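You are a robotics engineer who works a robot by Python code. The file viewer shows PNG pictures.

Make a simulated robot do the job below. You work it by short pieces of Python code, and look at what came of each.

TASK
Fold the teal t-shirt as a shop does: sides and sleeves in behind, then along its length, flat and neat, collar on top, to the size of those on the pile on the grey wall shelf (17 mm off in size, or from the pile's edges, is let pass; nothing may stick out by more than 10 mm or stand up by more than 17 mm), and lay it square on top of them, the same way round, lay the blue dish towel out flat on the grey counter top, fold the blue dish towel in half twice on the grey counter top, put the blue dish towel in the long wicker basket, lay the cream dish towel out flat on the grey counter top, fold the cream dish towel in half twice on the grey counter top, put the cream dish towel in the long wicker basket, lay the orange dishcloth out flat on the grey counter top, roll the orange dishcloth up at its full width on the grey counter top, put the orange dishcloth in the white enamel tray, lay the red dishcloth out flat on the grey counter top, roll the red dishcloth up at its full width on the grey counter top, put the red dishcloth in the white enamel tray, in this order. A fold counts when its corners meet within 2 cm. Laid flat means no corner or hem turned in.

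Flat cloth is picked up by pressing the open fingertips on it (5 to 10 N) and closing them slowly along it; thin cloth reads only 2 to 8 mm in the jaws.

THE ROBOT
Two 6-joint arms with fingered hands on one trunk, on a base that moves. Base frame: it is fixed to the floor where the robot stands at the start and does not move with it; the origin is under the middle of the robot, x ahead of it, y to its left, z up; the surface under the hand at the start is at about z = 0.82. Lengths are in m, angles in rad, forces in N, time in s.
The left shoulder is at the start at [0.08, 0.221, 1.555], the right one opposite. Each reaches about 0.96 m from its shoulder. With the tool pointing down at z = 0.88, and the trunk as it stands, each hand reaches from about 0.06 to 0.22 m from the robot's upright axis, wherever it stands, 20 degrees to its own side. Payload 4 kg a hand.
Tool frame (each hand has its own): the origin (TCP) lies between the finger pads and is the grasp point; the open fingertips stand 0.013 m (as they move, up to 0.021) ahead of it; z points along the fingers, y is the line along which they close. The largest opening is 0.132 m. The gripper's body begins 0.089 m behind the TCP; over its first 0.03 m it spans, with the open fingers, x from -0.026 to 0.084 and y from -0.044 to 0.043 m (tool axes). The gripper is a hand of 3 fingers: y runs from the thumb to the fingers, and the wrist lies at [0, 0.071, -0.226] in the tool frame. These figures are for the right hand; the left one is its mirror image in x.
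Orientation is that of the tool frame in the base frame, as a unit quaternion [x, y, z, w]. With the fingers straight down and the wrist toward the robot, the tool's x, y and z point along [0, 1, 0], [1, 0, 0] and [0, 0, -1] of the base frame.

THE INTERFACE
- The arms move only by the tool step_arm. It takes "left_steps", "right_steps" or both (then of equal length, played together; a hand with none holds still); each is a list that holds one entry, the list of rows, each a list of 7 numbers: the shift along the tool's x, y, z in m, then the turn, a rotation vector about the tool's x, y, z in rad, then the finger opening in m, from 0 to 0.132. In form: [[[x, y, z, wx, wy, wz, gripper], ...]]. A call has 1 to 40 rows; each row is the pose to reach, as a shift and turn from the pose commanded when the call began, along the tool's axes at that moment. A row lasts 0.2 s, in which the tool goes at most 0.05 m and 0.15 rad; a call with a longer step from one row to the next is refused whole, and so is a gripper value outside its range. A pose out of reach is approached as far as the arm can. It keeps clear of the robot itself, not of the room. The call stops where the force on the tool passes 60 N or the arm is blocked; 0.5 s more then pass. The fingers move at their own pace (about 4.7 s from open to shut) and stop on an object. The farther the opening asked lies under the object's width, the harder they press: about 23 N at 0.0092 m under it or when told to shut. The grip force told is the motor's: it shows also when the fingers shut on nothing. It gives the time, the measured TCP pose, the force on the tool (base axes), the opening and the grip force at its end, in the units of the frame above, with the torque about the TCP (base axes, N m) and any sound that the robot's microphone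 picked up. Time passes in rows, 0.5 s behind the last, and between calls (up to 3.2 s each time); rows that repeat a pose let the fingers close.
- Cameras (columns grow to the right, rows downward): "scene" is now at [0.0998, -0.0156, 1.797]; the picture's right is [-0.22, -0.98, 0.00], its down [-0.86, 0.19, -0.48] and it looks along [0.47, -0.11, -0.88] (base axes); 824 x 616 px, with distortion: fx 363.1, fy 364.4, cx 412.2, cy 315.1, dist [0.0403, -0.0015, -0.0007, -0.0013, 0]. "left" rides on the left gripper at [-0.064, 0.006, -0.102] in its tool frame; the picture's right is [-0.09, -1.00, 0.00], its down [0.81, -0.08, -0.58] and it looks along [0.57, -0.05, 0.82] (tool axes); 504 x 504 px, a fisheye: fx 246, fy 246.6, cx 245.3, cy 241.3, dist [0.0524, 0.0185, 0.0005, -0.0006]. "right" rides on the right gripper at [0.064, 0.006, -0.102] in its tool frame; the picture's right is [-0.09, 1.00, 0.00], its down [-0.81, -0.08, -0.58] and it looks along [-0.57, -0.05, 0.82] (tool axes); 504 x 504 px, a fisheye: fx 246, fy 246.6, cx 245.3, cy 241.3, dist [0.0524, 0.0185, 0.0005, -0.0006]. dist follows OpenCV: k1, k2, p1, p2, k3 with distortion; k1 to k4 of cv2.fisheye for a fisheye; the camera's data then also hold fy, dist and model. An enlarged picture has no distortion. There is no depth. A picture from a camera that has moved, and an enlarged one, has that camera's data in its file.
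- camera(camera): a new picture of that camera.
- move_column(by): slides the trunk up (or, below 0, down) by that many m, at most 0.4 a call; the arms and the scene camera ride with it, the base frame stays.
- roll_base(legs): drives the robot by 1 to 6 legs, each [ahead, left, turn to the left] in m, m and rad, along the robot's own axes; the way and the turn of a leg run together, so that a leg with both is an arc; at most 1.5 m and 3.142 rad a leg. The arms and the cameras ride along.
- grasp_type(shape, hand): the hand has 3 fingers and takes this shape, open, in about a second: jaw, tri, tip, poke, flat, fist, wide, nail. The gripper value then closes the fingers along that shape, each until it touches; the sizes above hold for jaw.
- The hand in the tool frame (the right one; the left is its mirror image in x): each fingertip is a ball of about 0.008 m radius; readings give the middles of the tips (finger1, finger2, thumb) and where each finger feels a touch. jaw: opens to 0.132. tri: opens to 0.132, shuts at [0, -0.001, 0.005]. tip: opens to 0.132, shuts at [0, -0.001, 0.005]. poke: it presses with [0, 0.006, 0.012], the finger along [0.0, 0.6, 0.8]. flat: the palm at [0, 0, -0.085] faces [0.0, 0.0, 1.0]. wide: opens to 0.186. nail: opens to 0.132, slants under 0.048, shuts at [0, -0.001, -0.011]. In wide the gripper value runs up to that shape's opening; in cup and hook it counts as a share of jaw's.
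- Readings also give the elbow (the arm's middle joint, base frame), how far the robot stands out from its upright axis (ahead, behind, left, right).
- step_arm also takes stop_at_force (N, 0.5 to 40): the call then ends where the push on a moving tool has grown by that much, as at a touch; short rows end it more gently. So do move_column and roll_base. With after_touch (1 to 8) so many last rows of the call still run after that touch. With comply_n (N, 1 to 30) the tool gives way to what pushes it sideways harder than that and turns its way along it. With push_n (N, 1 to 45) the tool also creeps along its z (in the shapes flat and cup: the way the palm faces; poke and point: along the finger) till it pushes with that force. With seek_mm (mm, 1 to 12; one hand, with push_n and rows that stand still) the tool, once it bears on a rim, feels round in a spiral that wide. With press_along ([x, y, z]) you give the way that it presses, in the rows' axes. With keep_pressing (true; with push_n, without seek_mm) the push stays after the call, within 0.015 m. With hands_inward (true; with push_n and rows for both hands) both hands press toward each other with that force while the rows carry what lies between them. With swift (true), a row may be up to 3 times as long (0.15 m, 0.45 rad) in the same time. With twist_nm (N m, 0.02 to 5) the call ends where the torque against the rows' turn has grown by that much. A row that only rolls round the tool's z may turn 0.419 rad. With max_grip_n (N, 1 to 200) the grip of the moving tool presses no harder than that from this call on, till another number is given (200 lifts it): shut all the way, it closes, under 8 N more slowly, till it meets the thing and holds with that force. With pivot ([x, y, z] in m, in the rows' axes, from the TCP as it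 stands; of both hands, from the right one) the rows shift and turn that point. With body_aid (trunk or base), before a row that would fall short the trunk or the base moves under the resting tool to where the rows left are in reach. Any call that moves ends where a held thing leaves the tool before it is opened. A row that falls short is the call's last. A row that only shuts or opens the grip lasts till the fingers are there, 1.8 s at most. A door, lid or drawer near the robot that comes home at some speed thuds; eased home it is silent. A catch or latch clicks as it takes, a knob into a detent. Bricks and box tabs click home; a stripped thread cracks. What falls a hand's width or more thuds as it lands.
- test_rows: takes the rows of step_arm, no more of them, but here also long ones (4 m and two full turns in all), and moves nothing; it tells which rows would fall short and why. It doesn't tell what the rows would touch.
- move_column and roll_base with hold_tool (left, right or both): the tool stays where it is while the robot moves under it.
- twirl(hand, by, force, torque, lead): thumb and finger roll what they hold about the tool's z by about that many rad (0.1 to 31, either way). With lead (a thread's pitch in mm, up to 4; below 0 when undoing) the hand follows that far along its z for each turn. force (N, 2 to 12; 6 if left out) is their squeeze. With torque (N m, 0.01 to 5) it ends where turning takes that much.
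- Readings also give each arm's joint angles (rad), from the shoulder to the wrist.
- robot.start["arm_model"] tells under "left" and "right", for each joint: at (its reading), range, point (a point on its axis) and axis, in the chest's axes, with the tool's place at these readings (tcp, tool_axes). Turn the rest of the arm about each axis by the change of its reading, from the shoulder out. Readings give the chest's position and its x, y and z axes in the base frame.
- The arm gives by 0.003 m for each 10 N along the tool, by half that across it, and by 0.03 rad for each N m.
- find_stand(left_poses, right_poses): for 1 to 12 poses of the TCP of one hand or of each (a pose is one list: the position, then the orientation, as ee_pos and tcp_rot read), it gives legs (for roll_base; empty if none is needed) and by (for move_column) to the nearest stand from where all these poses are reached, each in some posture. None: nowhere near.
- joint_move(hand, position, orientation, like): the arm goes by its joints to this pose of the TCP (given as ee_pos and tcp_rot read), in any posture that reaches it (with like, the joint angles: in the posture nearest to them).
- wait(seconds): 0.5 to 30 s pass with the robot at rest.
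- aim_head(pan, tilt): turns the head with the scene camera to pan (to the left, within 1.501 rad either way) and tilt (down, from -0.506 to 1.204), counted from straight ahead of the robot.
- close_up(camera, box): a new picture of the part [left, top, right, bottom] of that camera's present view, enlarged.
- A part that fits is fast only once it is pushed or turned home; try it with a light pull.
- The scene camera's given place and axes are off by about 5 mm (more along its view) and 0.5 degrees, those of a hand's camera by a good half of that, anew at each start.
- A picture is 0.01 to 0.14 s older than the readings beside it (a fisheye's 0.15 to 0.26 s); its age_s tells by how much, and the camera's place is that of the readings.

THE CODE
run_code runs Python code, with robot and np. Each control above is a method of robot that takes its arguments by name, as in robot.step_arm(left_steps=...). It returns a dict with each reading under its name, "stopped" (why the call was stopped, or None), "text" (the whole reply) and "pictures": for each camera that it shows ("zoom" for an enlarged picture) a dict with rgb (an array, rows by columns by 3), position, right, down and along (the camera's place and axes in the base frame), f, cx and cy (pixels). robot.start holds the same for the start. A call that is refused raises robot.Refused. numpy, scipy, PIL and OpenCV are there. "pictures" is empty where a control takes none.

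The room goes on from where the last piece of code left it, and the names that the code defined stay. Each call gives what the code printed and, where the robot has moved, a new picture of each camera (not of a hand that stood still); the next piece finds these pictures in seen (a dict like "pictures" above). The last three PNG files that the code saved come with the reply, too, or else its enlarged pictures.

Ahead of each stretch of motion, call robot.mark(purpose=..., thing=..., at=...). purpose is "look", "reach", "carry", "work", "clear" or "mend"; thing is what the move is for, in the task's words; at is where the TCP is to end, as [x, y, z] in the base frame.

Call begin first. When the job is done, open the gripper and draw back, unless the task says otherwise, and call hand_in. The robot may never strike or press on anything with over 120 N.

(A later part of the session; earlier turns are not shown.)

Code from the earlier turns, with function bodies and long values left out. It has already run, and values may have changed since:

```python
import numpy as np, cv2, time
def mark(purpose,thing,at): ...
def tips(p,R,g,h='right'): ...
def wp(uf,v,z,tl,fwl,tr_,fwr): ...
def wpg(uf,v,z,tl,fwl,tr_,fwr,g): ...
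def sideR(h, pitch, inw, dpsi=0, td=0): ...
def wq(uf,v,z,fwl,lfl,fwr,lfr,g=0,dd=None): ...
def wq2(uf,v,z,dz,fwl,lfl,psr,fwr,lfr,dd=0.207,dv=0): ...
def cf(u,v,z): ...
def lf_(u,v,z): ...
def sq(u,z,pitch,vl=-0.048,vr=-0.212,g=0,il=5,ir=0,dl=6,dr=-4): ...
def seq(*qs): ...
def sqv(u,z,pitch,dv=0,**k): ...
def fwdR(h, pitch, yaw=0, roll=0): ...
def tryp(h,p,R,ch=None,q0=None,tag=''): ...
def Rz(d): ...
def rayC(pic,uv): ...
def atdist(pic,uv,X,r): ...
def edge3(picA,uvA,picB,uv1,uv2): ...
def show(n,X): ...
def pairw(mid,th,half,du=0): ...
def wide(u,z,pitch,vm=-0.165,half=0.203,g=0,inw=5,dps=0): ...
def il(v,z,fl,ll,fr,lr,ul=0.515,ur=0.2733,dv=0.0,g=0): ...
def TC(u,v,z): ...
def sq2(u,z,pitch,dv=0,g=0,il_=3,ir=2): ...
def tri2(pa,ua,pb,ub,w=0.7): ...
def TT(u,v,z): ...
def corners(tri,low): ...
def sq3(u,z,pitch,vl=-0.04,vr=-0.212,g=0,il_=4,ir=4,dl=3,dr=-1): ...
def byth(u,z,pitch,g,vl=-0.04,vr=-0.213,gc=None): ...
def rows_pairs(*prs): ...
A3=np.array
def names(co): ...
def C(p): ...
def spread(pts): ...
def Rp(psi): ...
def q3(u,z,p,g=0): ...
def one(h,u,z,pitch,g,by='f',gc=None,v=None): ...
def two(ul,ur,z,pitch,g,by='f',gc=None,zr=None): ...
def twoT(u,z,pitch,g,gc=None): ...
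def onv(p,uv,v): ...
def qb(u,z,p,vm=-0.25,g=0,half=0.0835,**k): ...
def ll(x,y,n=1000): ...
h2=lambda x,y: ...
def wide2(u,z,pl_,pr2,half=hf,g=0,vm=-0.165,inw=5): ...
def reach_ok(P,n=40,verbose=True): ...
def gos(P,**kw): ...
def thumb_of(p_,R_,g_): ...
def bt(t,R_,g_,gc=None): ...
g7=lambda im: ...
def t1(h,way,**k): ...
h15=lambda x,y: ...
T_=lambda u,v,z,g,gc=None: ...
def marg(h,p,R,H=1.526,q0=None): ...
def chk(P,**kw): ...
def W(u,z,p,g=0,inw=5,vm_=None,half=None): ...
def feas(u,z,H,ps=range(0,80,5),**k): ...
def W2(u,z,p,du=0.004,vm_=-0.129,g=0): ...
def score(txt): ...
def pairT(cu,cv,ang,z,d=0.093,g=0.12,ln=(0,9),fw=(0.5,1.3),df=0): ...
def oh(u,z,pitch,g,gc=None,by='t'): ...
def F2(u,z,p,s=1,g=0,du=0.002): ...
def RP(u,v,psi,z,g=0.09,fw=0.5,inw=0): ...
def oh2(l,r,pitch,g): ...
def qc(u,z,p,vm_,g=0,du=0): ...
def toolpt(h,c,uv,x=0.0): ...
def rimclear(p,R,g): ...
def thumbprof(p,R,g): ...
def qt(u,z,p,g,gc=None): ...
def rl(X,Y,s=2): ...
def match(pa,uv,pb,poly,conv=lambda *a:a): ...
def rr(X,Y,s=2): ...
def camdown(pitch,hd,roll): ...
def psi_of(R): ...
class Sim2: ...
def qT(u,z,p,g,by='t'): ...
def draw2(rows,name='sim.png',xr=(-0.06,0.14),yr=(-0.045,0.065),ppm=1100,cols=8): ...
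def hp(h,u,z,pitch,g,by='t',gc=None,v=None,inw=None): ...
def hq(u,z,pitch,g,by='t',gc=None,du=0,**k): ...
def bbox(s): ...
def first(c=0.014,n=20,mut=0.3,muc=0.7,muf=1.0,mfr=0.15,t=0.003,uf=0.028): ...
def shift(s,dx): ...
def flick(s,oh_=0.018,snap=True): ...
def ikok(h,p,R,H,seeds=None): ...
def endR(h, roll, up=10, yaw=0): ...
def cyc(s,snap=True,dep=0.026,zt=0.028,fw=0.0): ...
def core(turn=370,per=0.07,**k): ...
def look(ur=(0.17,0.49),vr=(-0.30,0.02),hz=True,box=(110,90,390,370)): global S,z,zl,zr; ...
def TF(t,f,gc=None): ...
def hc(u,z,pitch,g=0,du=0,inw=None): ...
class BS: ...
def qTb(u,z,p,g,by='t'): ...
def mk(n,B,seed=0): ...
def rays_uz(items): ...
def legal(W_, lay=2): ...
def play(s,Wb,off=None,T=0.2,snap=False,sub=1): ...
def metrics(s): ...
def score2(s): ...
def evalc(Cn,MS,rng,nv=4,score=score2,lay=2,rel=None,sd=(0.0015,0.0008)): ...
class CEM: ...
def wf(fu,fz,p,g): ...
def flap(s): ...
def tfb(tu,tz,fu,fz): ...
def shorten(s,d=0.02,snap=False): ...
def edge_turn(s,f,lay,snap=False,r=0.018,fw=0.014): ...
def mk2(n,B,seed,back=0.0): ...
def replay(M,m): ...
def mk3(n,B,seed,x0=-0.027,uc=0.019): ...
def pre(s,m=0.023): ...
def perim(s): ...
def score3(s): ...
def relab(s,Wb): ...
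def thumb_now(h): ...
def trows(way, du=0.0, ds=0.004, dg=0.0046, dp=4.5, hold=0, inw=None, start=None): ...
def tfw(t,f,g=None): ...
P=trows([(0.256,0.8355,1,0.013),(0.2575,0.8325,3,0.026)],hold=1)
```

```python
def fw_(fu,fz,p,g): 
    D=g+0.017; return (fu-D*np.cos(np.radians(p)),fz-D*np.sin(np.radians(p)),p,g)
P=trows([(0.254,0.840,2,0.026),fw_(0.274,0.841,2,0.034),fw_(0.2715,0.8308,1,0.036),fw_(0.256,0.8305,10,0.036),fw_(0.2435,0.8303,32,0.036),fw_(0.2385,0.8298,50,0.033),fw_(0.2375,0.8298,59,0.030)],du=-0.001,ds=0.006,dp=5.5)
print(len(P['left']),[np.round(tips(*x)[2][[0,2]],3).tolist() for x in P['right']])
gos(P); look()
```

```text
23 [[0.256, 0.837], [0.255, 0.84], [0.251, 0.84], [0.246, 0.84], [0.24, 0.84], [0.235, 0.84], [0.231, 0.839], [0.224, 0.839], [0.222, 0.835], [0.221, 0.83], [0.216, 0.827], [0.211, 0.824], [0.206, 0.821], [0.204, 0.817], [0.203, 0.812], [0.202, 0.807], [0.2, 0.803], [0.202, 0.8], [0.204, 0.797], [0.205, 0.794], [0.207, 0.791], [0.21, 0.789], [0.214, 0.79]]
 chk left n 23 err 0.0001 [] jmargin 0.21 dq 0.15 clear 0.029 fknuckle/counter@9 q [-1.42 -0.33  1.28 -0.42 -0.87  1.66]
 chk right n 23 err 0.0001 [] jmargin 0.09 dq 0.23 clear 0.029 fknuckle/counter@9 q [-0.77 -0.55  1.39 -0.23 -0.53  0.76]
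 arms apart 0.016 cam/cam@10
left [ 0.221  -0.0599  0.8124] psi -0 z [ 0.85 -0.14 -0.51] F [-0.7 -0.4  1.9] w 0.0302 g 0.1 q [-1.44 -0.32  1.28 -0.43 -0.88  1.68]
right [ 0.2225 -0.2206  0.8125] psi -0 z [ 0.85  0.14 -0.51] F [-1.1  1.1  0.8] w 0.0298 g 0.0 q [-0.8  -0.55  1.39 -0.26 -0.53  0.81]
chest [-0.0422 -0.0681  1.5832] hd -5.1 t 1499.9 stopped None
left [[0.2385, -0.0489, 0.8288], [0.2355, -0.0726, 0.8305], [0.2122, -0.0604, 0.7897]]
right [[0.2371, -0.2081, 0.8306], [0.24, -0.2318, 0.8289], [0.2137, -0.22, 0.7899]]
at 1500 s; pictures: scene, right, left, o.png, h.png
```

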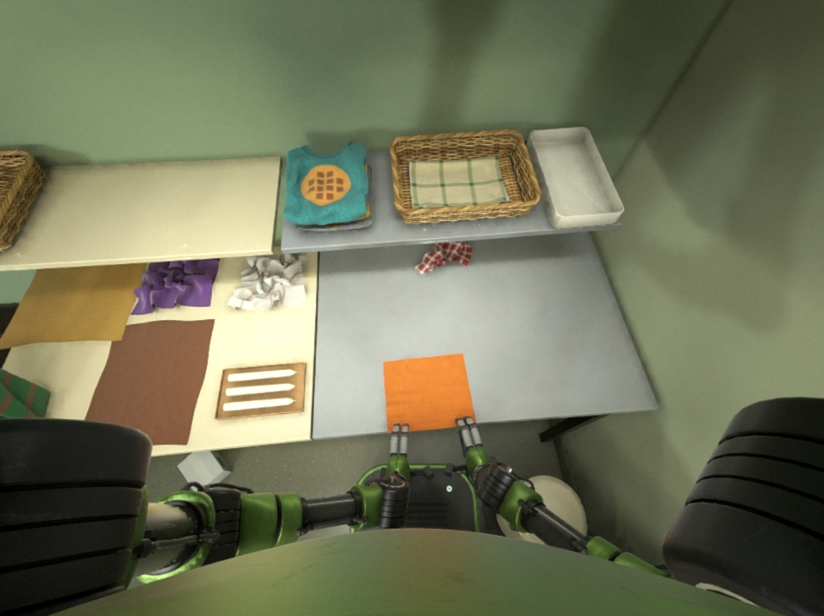

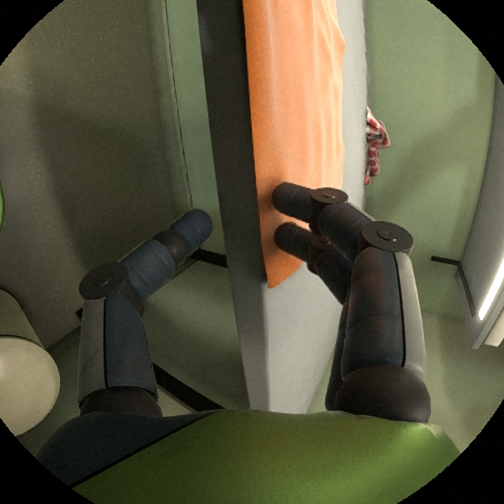

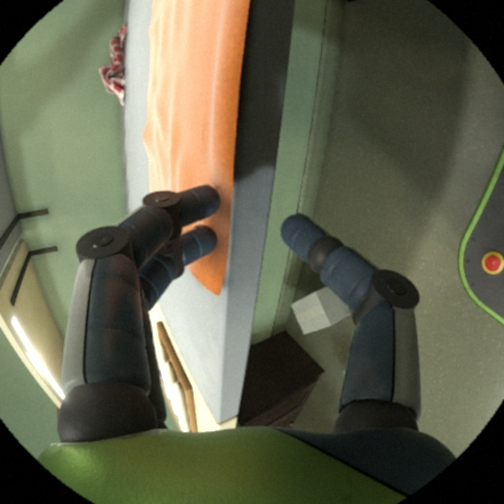

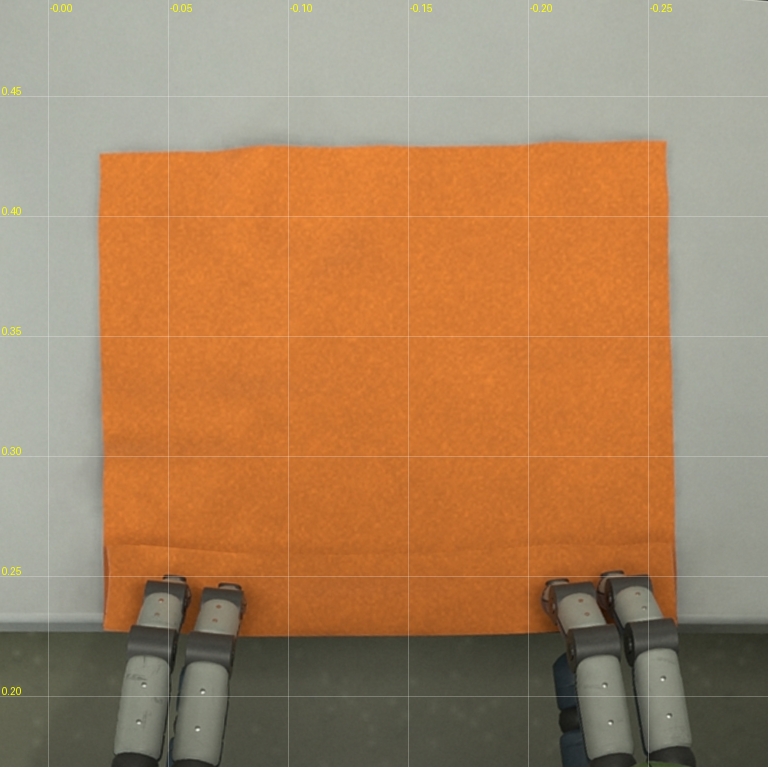

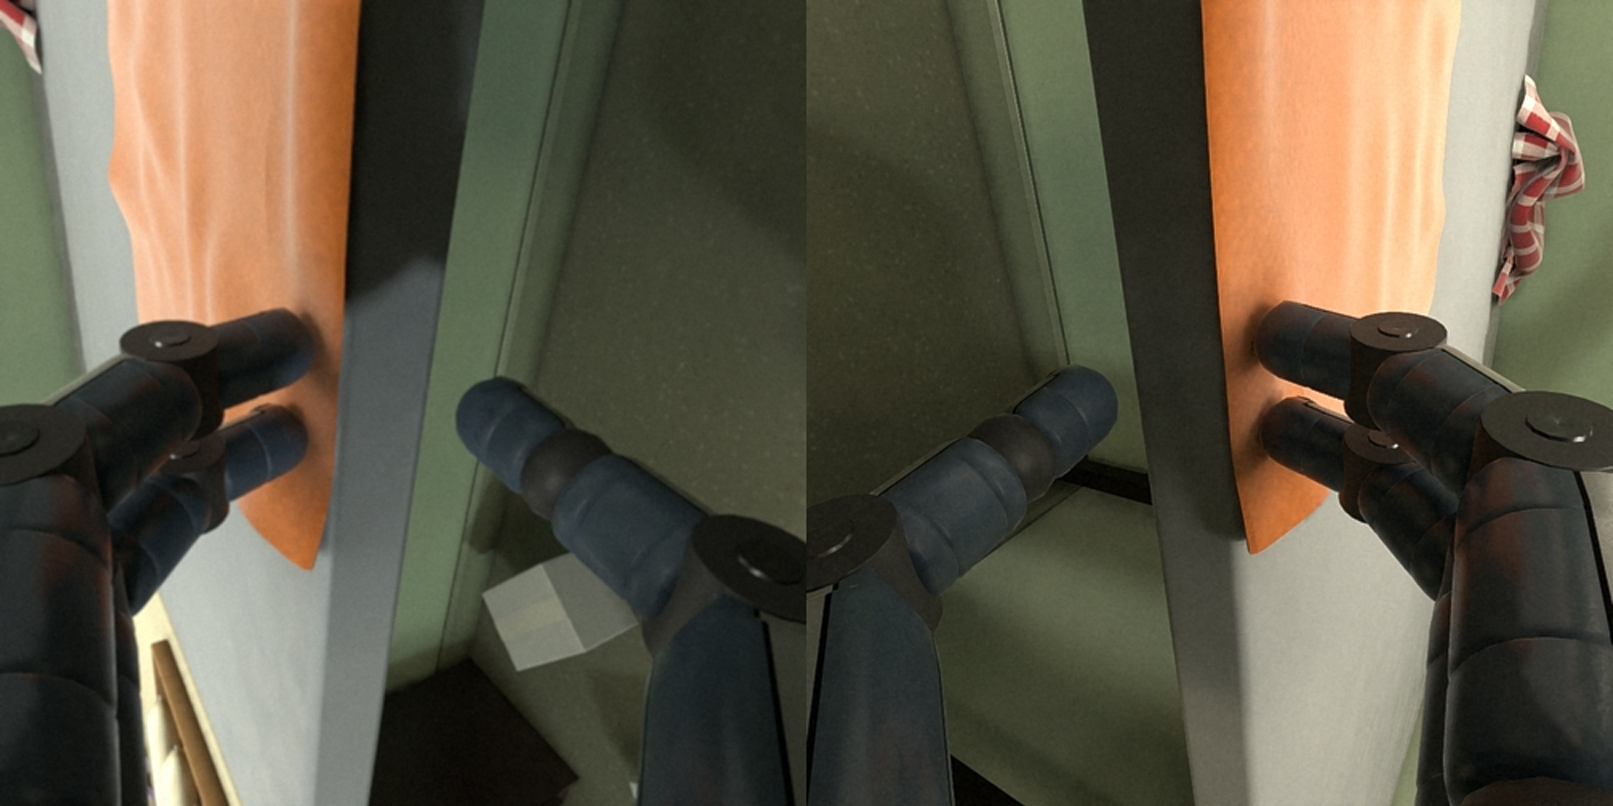

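```python
P=trows([tfw((0.2135,0.793),(0.2415,0.8355)),tfw((0.2165,0.792),(0.2485,0.8345)),tfw((0.2170,0.787),(0.2485,0.8298)),tfw((0.2150,0.787),(0.241,0.8298)),tfw((0.2170,0.793),(0.2355,0.8296)),tfw((0.2185,0.802),(0.2320,0.8290)),tfw((0.2185,0.813),(0.2300,0.8308)),tfw((0.2195,0.8215),(0.2305,0.8345),0)],hold=2)
print([round(float(x[2]),3) for x in P['left']])
mark('reach','orange dishcloth',tuple(P['right'][-1][0]))
gos(P); look()
```

```text
[0.034, 0.034, 0.034, 0.034, 0.034, 0.034, 0.029, 0.024, 0.02, 0.017, 0.013, 0.013, 0.007, 0.007, 0.003, 0.003, 0.0, 0.0, 0.0]
 chk left n 19 err 0.0001 [] jmargin 0.38 dq 0.15 clear 0.038 tknuckle/counter@10 q [-1.24 -0.39  1.47 -0.16 -0.95  1.32]
 chk right n 19 err 0.0001 [] jmargin 0.57 dq 0.23 clear 0.038 tknuckle/counter@10 q [-0.56 -0.58  1.57  0.03 -0.8   0.35]
 arms apart 0.016 cam/cam@11
left [ 0.2229 -0.0587  0.83  ] psi -0 z [ 0.75 -0.14 -0.64] F [ 0.1 -0.8  0.8] w 0.0048 g 8.9 q [-1.25 -0.39  1.48 -0.17 -0.95  1.32]
right [ 0.2222 -0.2208  0.8303] psi -0 z [ 0.76  0.14 -0.64] F [-0.3  1.2  0.3] w 0.0042 g 8.9 q [-0.58 -0.58  1.57  0.03 -0.79  0.37]
chest [-0.0419 -0.0678  1.5831] hd -5.1 t 1503.9 stopped None
left [[0.2331, -0.0476, 0.8319], [0.2305, -0.0713, 0.8339], [0.2201, -0.0592, 0.8206]]
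right [[0.2299, -0.2083, 0.8343], [0.2325, -0.232, 0.8321], [0.2195, -0.2203, 0.8209]]
at 1504 s; pictures: scene, right, left, o.png, h.png
```

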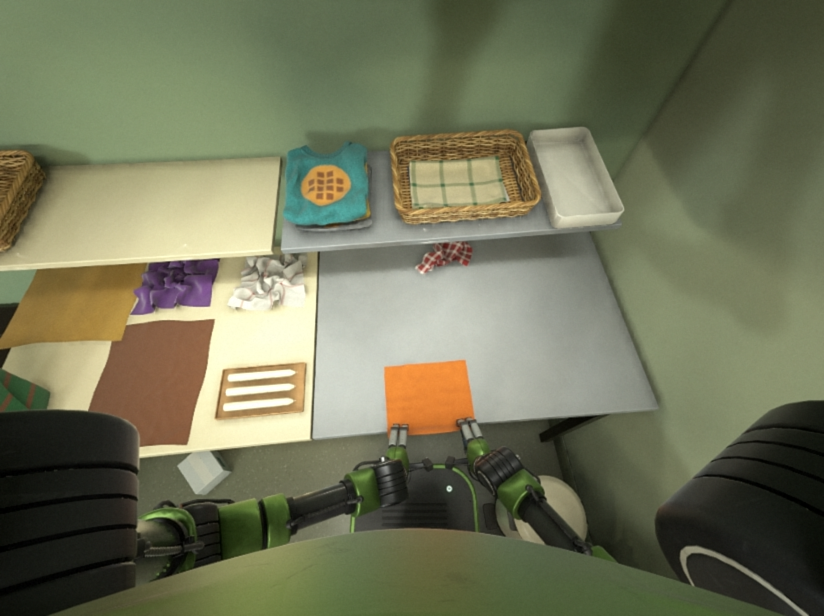

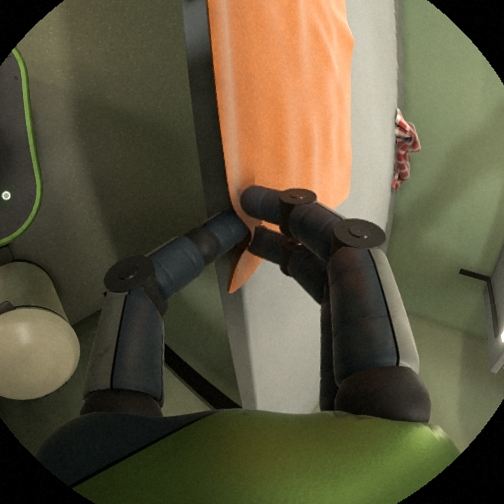

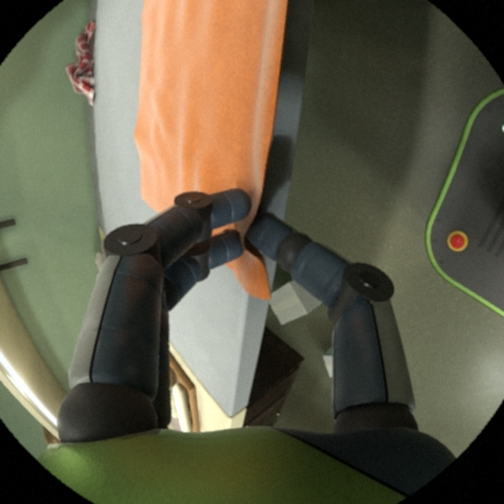

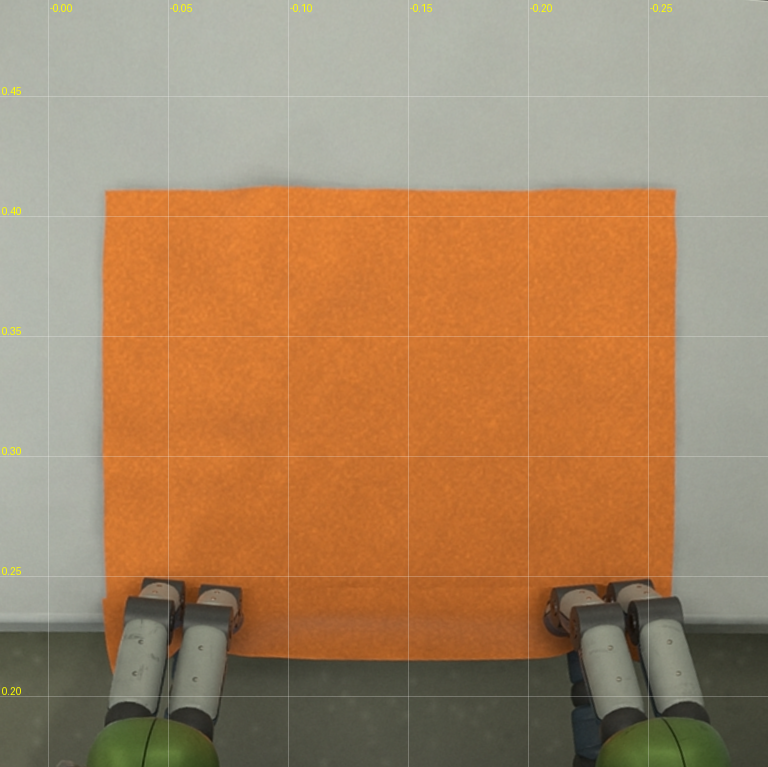

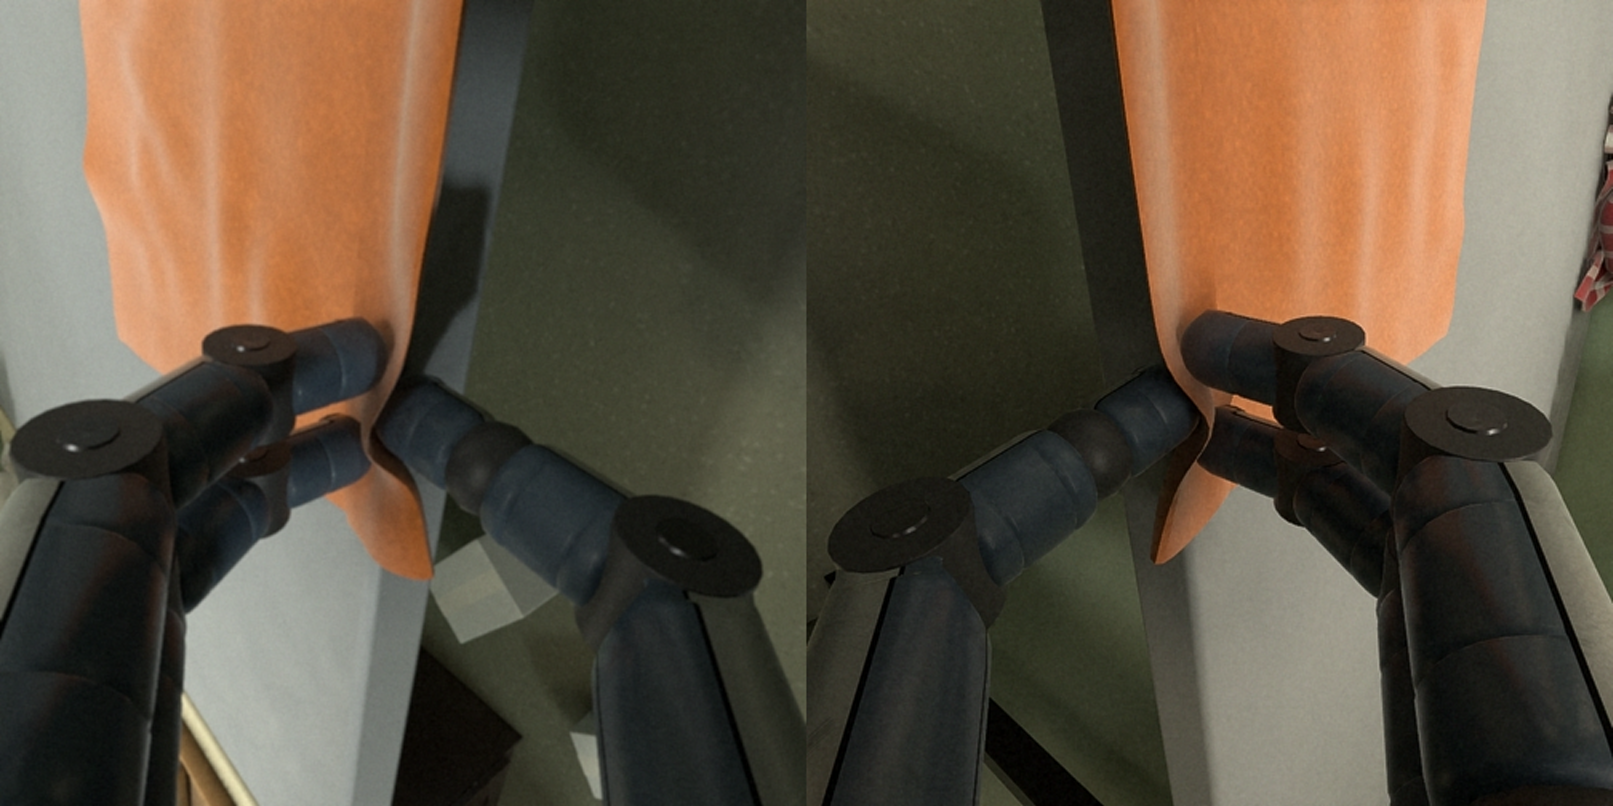

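```python
VL,VR=-0.0595,-0.220
P=trows([(0.2200,0.8336,35,0),(0.2274,0.8408,18,0),(0.2355,0.8432,4,0)],ds=0.005,dp=5.5)
mark('work','orange dishcloth',tuple(P['right'][-1][0]))
gos(P); look()
```

```text
chk left n 10 err 0.0000 [] jmargin 0.26 dq 0.17 clear 0.043 tknuckle/counter@0 q [-0.53 -0.15  1.44  0.45 -1.75  0.54]
 chk right n 10 err 0.0000 [] jmargin 0.11 dq 0.15 clear 0.043 tknuckle/counter@0 q [-0.24 -0.18  1.47  0.2  -1.9   0.1 ]
 arms apart 0.016 cam/cam@6
left [ 0.2448 -0.0594  0.8478] psi 0 z [ 0.07 -0.15 -0.99] F [-0.2 -1.4 -0.3] w 0.0038 g 8.4 q [-0.52 -0.16  1.45  0.46 -1.75  0.54]
right [ 0.2446 -0.2209  0.8481] psi 0 z [ 0.07  0.14 -0.99] F [1.2 1.7 0.5] w 0.0038 g 8.9 q [-0.24 -0.19  1.48  0.21 -1.9   0.1 ]
chest [-0.0413 -0.0679  1.5831] hd -5.1 t 1506.8 stopped None
left [[0.2532, -0.0482, 0.8417], [0.2531, -0.0719, 0.8452], [0.2361, -0.06, 0.8432]]
right [[0.2528, -0.2083, 0.8454], [0.2531, -0.2321, 0.8421], [0.2359, -0.2203, 0.8435]]
at 1507 s; pictures: scene, right, left, o.png, h.png
```

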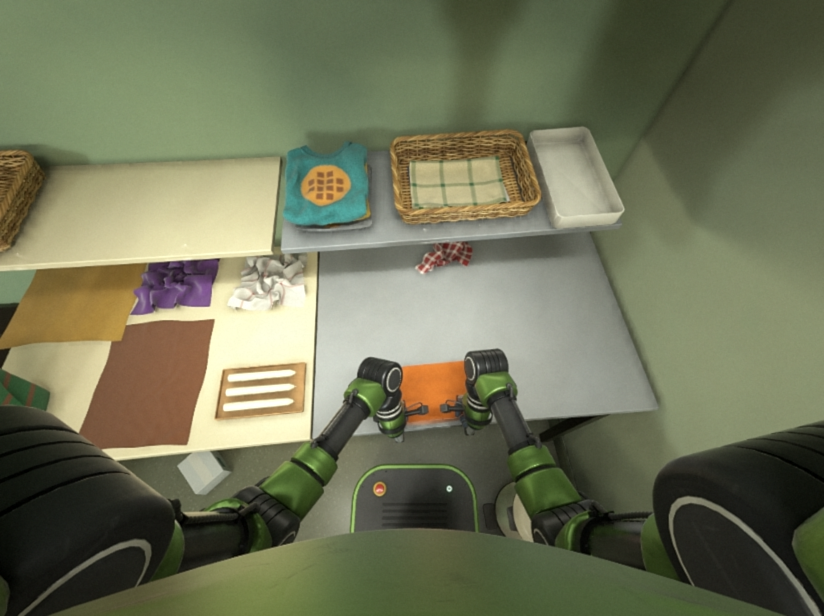

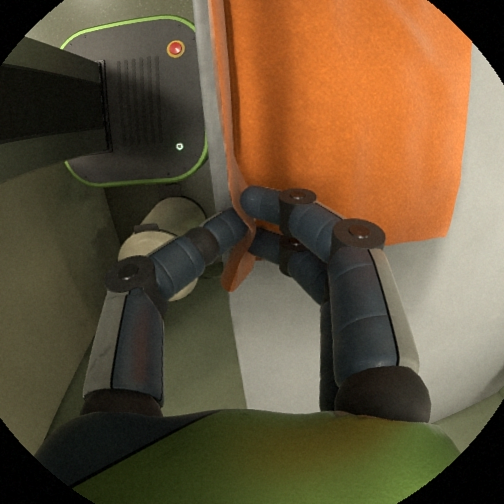

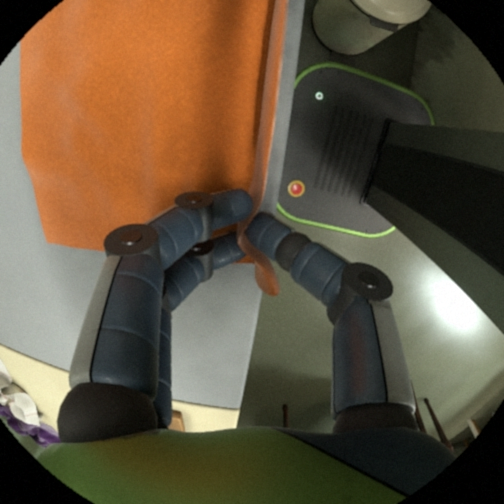

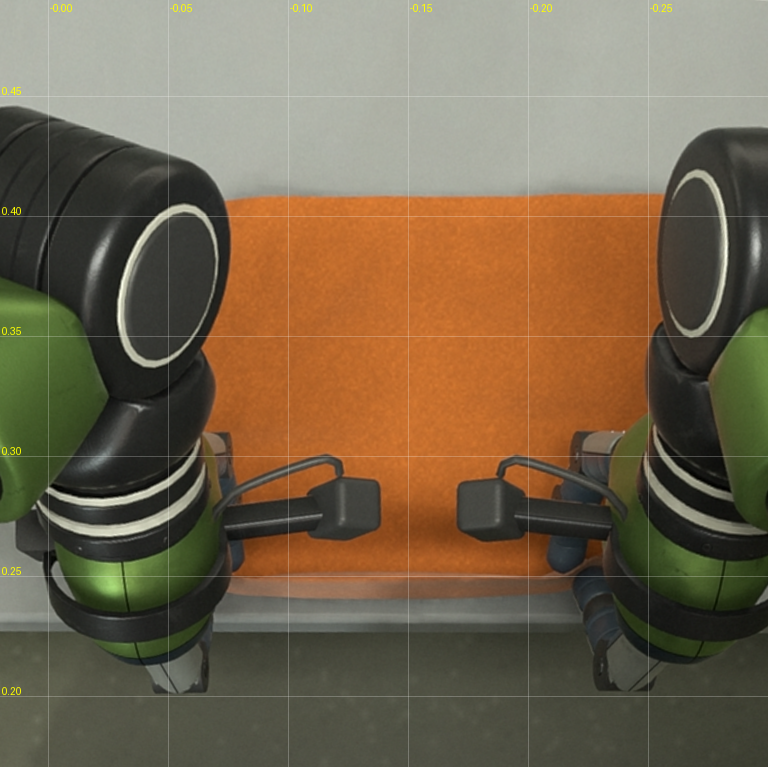

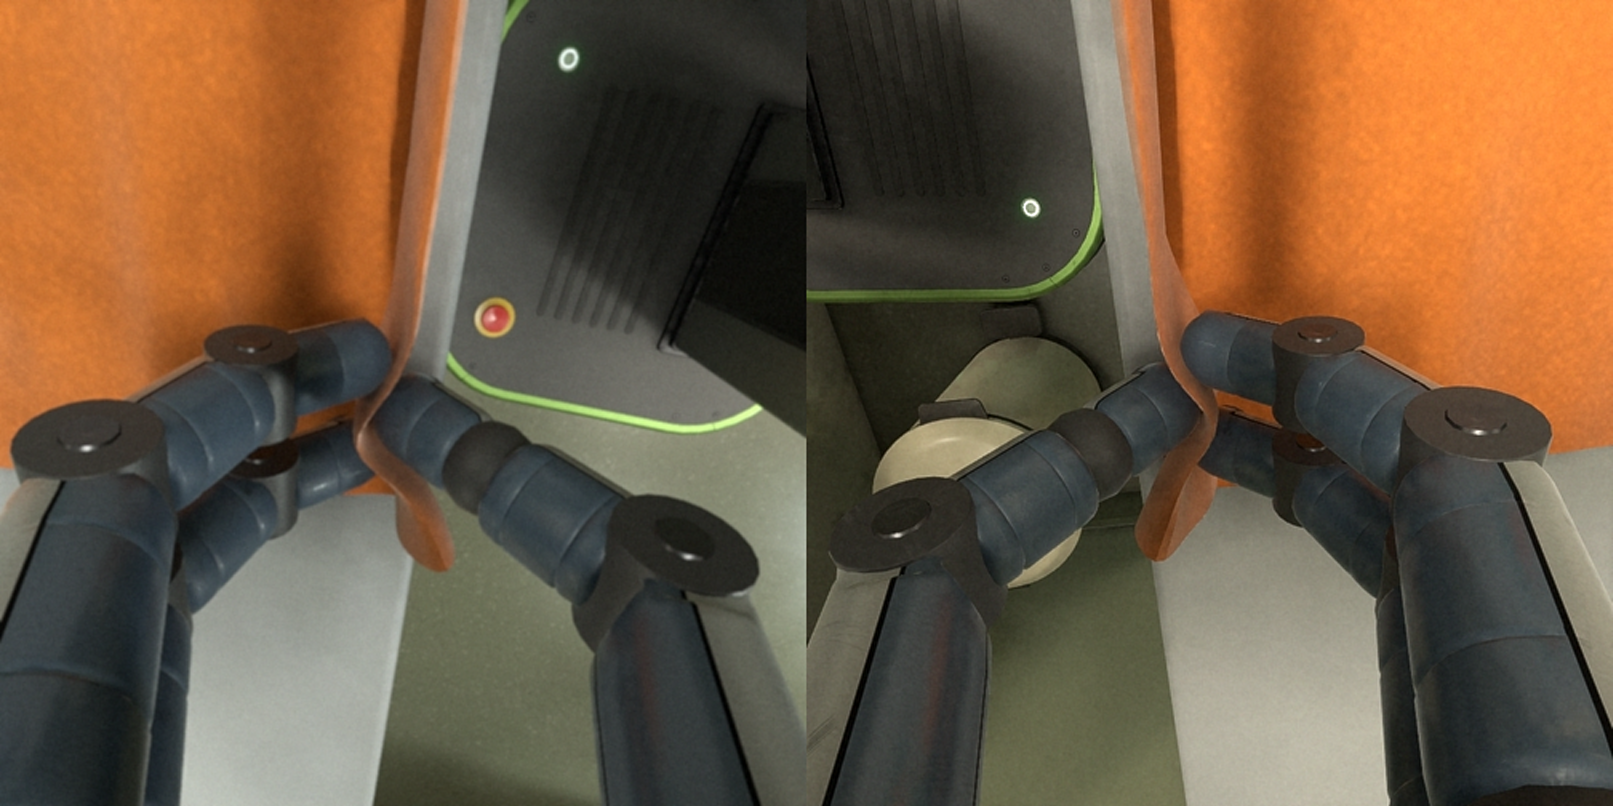

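```python
P=trows([(0.2435,0.8412,1,0),(0.2505,0.836,0.5,0)],ds=0.004)
P2=trows([(0.2435,0.8412,1,0),(0.2505,0.836,0.5,0),(0.2515,0.836,1,0.014),(0.2545,0.8365,2,0.03)],ds=0.004,dg=0.0055)
n=len(P['left'])
# open past the small range in one step
P2={h:P2[h][:n]+[(P2[h][n-1][0],P2[h][n-1][1],0.014)]+[x for x in P2[h][n:] if x[2]>0.0135] for h in P2}
print([round(float(x[2]),3) for x in P2['left']])
gos(P2); look()
```

```text
[0.0, 0.0, 0.0, 0.0, 0.0, 0.014, 0.014, 0.019, 0.025, 0.03]
 chk left n 10 err 0.0001 [] jmargin 0.21 dq 0.04 clear 0.035 fknuckle/counter@4 q [-0.46 -0.05  1.31  0.43 -1.78  0.47]
 chk right n 10 err 0.0001 [] jmargin 0.07 dq 0.04 clear 0.035 fknuckle/counter@4 q [-0.22 -0.06  1.33  0.2  -1.91  0.08]
 arms apart 0.016 cam/cam@1
left [ 0.2783 -0.059   0.8408] psi -0 z [ 0.04 -0.14 -0.99] F [-0.3 -1.3 -0.5] w 0.0294 g 0.1 q [-0.46 -0.06  1.32  0.43 -1.78  0.48]
right [ 0.2787 -0.2203  0.8409] psi 0 z [ 0.03  0.14 -0.99] F [0.4 0.7 0.7] w 0.0301 g 0.1 q [-0.22 -0.07  1.34  0.2  -1.91  0.09]
chest [-0.04   -0.0681  1.5831] hd -5.1 t 1510.1 stopped None
left [[0.3016, -0.0478, 0.8351], [0.3014, -0.0715, 0.8383], [0.2545, -0.0595, 0.836]]
right [[0.3017, -0.2077, 0.8384], [0.3019, -0.2315, 0.8351], [0.2548, -0.2198, 0.8361]]
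at 1510 s; pictures: scene, right, left, o.png, h.png
```

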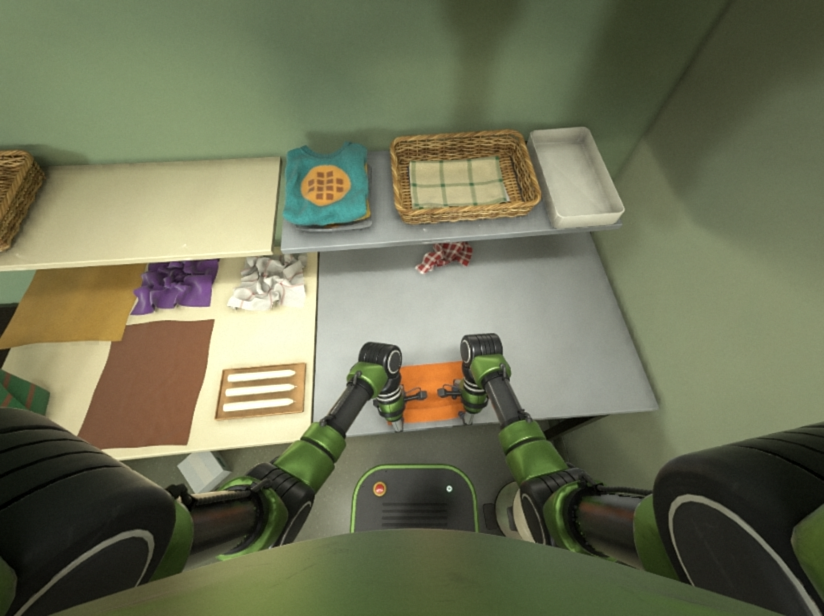

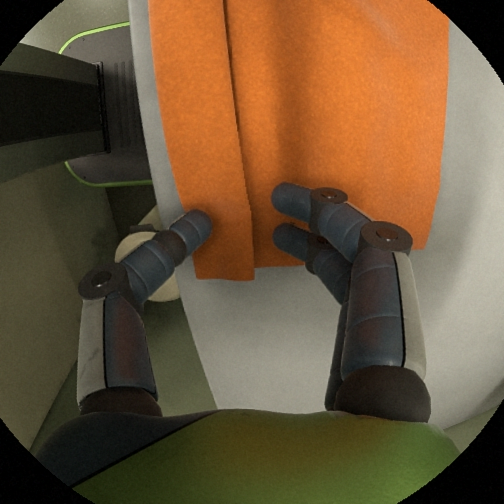

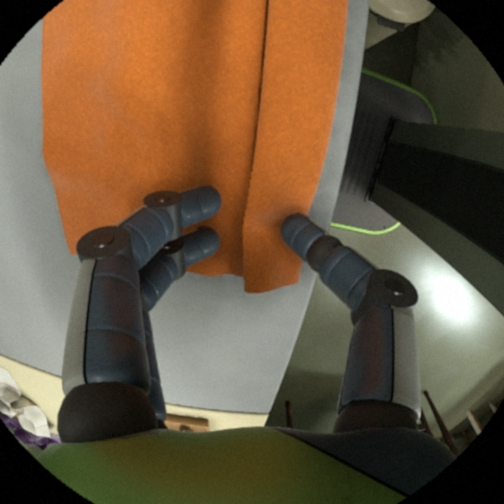

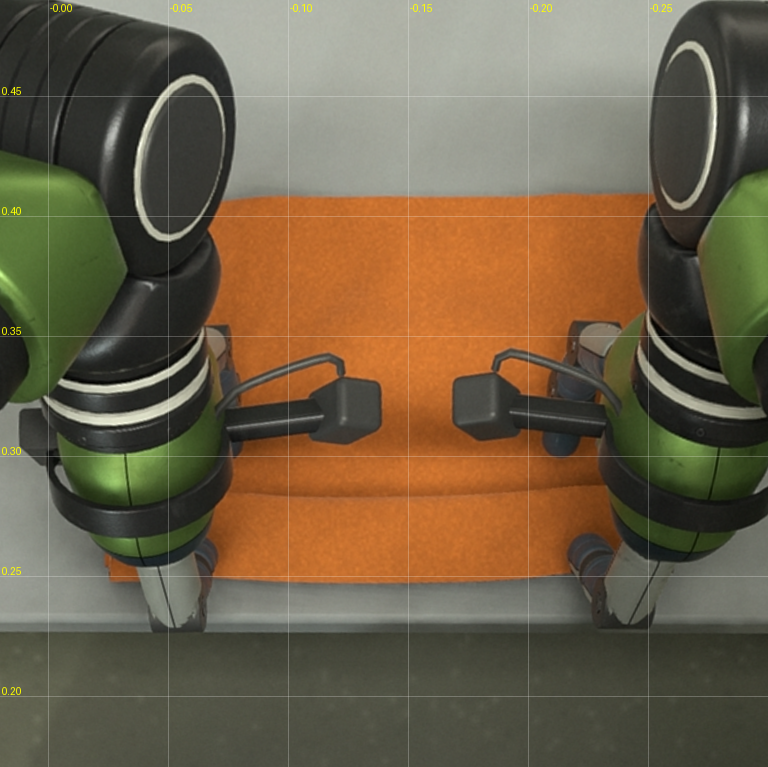

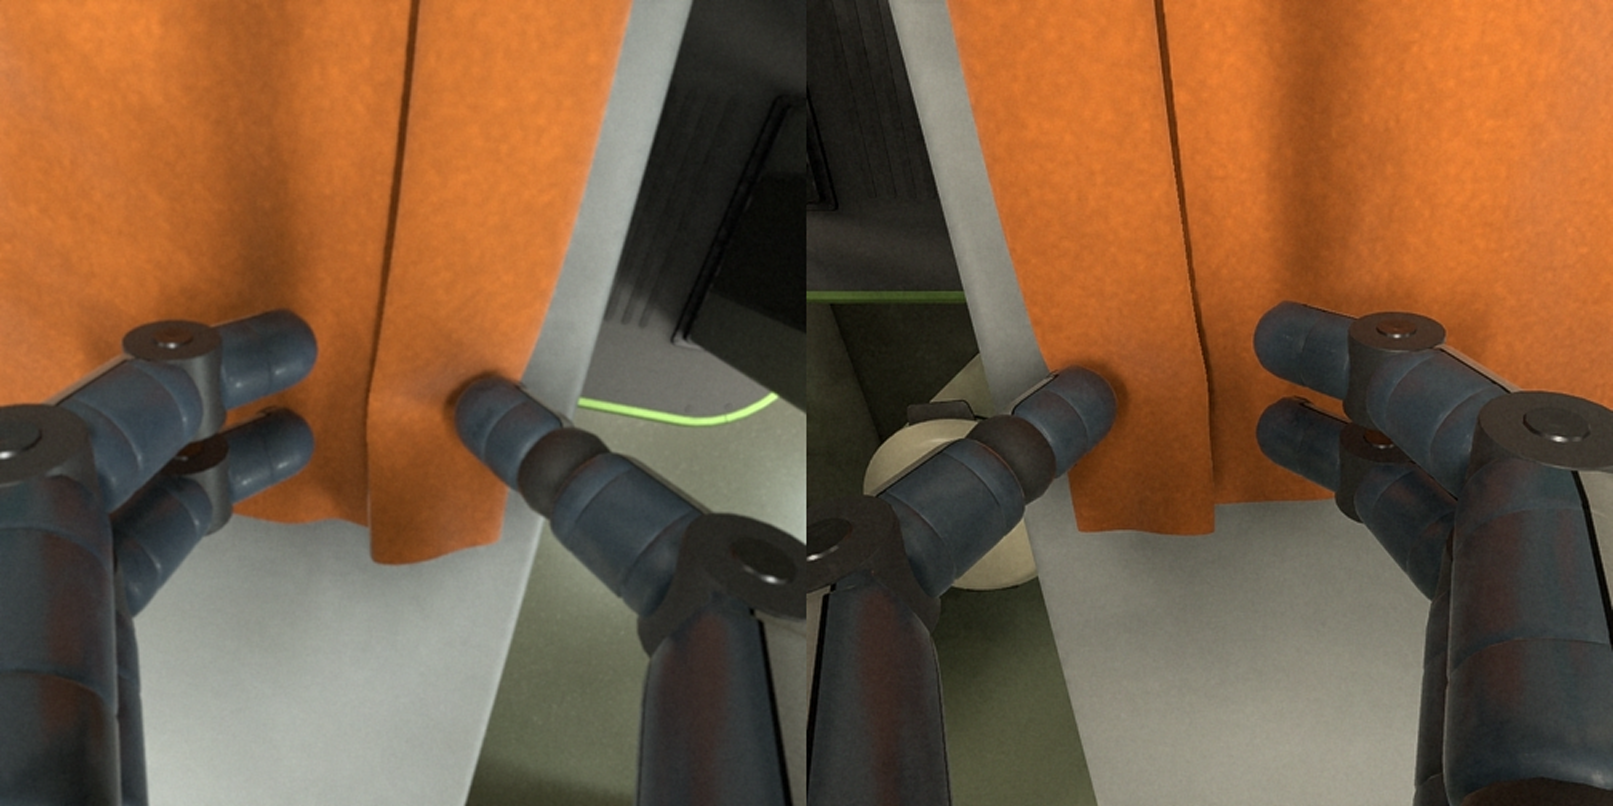

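```python
def clamp_rows(f,zf,du=0.0,back=0.0):
    t0=thumb_now('left')[0]
    way=[(t0[0]-0.004,zf+0.011,2,t0[3]),fw_(f+0.004,zf+0.014,3,0.046),fw_(f,zf+0.011,20,0.056),fw_(f,zf+0.005,39,0.058),fw_(f,zf,41,0.058),
         tfw((0.2100,0.783),(0.5*f+0.1205,zf)),tfw((0.2135,0.788),(0.241-back,zf)),tfw((0.2165,0.793),(0.2355-back,zf-0.0002)),tfw((0.2180,0.802),(0.2320-back,zf-0.0008)),tfw((0.2183,0.812),(0.2300-back,zf+0.001)),(0.2195-back/2,0.8212,49.5,0)]
    return trows(way,du=[du]*5+[du/2]+[0]*5,hold=2,ds=0.007,dg=0.0052,dp=6)
P=clamp_rows(0.2725,0.8312,du=-0.001)
print(len(P['left']),[round(float(x[2]),3) for x in P['left']]); print([np.round(tips(*x)[2][[0,2]],3).tolist() for x in P['right']])
mark('work','orange dishcloth',tuple(P['right'][-1][0]))
gos(P); look()
```

```text
36 [0.03, 0.03, 0.03, 0.035, 0.035, 0.041, 0.041, 0.046, 0.046, 0.051, 0.051, 0.056, 0.056, 0.056, 0.056, 0.056, 0.056, 0.056, 0.056, 0.056, 0.05, 0.046, 0.042, 0.038, 0.034, 0.03, 0.025, 0.022, 0.018, 0.015, 0.011, 0.006, 0.003, 0.0, 0.0, 0.0]
[[0.253, 0.839], [0.251, 0.842], [0.247, 0.842], [0.239, 0.842], [0.234, 0.842], [0.227, 0.842], [0.222, 0.842], [0.215, 0.842], [0.213, 0.836], [0.21, 0.83], [0.209, 0.824], [0.205, 0.817], [0.207, 0.812], [0.209, 0.806], [0.212, 0.801], [0.214, 0.795], [0.216, 0.79], [0.217, 0.786], [0.218, 0.783], [0.213, 0.782], [0.21, 0.783], [0.211, 0.784], [0.212, 0.786], [0.213, 0.787], [0.214, 0.788], [0.215, 0.79], [0.216, 0.793], [0.217, 0.796], [0.218, 0.799], [0.218, 0.802], [0.218, 0.807], [0.218, 0.812], [0.219, 0.817], [0.22, 0.821], [0.22, 0.821], [0.22, 0.821]]
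 chk left n 36 err 0.0001 [] jmargin 0.21 dq 0.18 clear 0.037 tknuckle/counter@18 q [-1.24 -0.39  1.48 -0.16 -0.95  1.32]
 chk right n 36 err 0.0001 [] jmargin 0.08 dq 0.31 clear 0.035 tknuckle/counter@18 q [-0.57 -0.58  1.57  0.03 -0.8   0.36]
 arms apart 0.016 cam/cam@0
left [ 0.2217 -0.0587  0.8319] psi 0 z [ 0.75 -0.14 -0.64] F [-0.2 -0.4  1.8] w 0.0 g 9.0 q [-1.25 -0.39  1.48 -0.16 -0.95  1.33]
right [ 0.2214 -0.2205  0.8314] psi -1 z [ 0.76  0.14 -0.64] F [-0.3  1.4  1.6] w 0.0 g 8.9 q [-0.58 -0.58  1.57  0.03 -0.79  0.38]
chest [-0.0421 -0.0677  1.5832] hd -5.1 t 1518.0 stopped None
left [[0.2319, -0.0475, 0.8337], [0.2294, -0.0712, 0.8359], [0.2189, -0.0593, 0.8225]]
right [[0.2292, -0.208, 0.8355], [0.2316, -0.2317, 0.8332], [0.2186, -0.2198, 0.822]]
at 1519 s; pictures: scene, right, left, o.png, h.png
```

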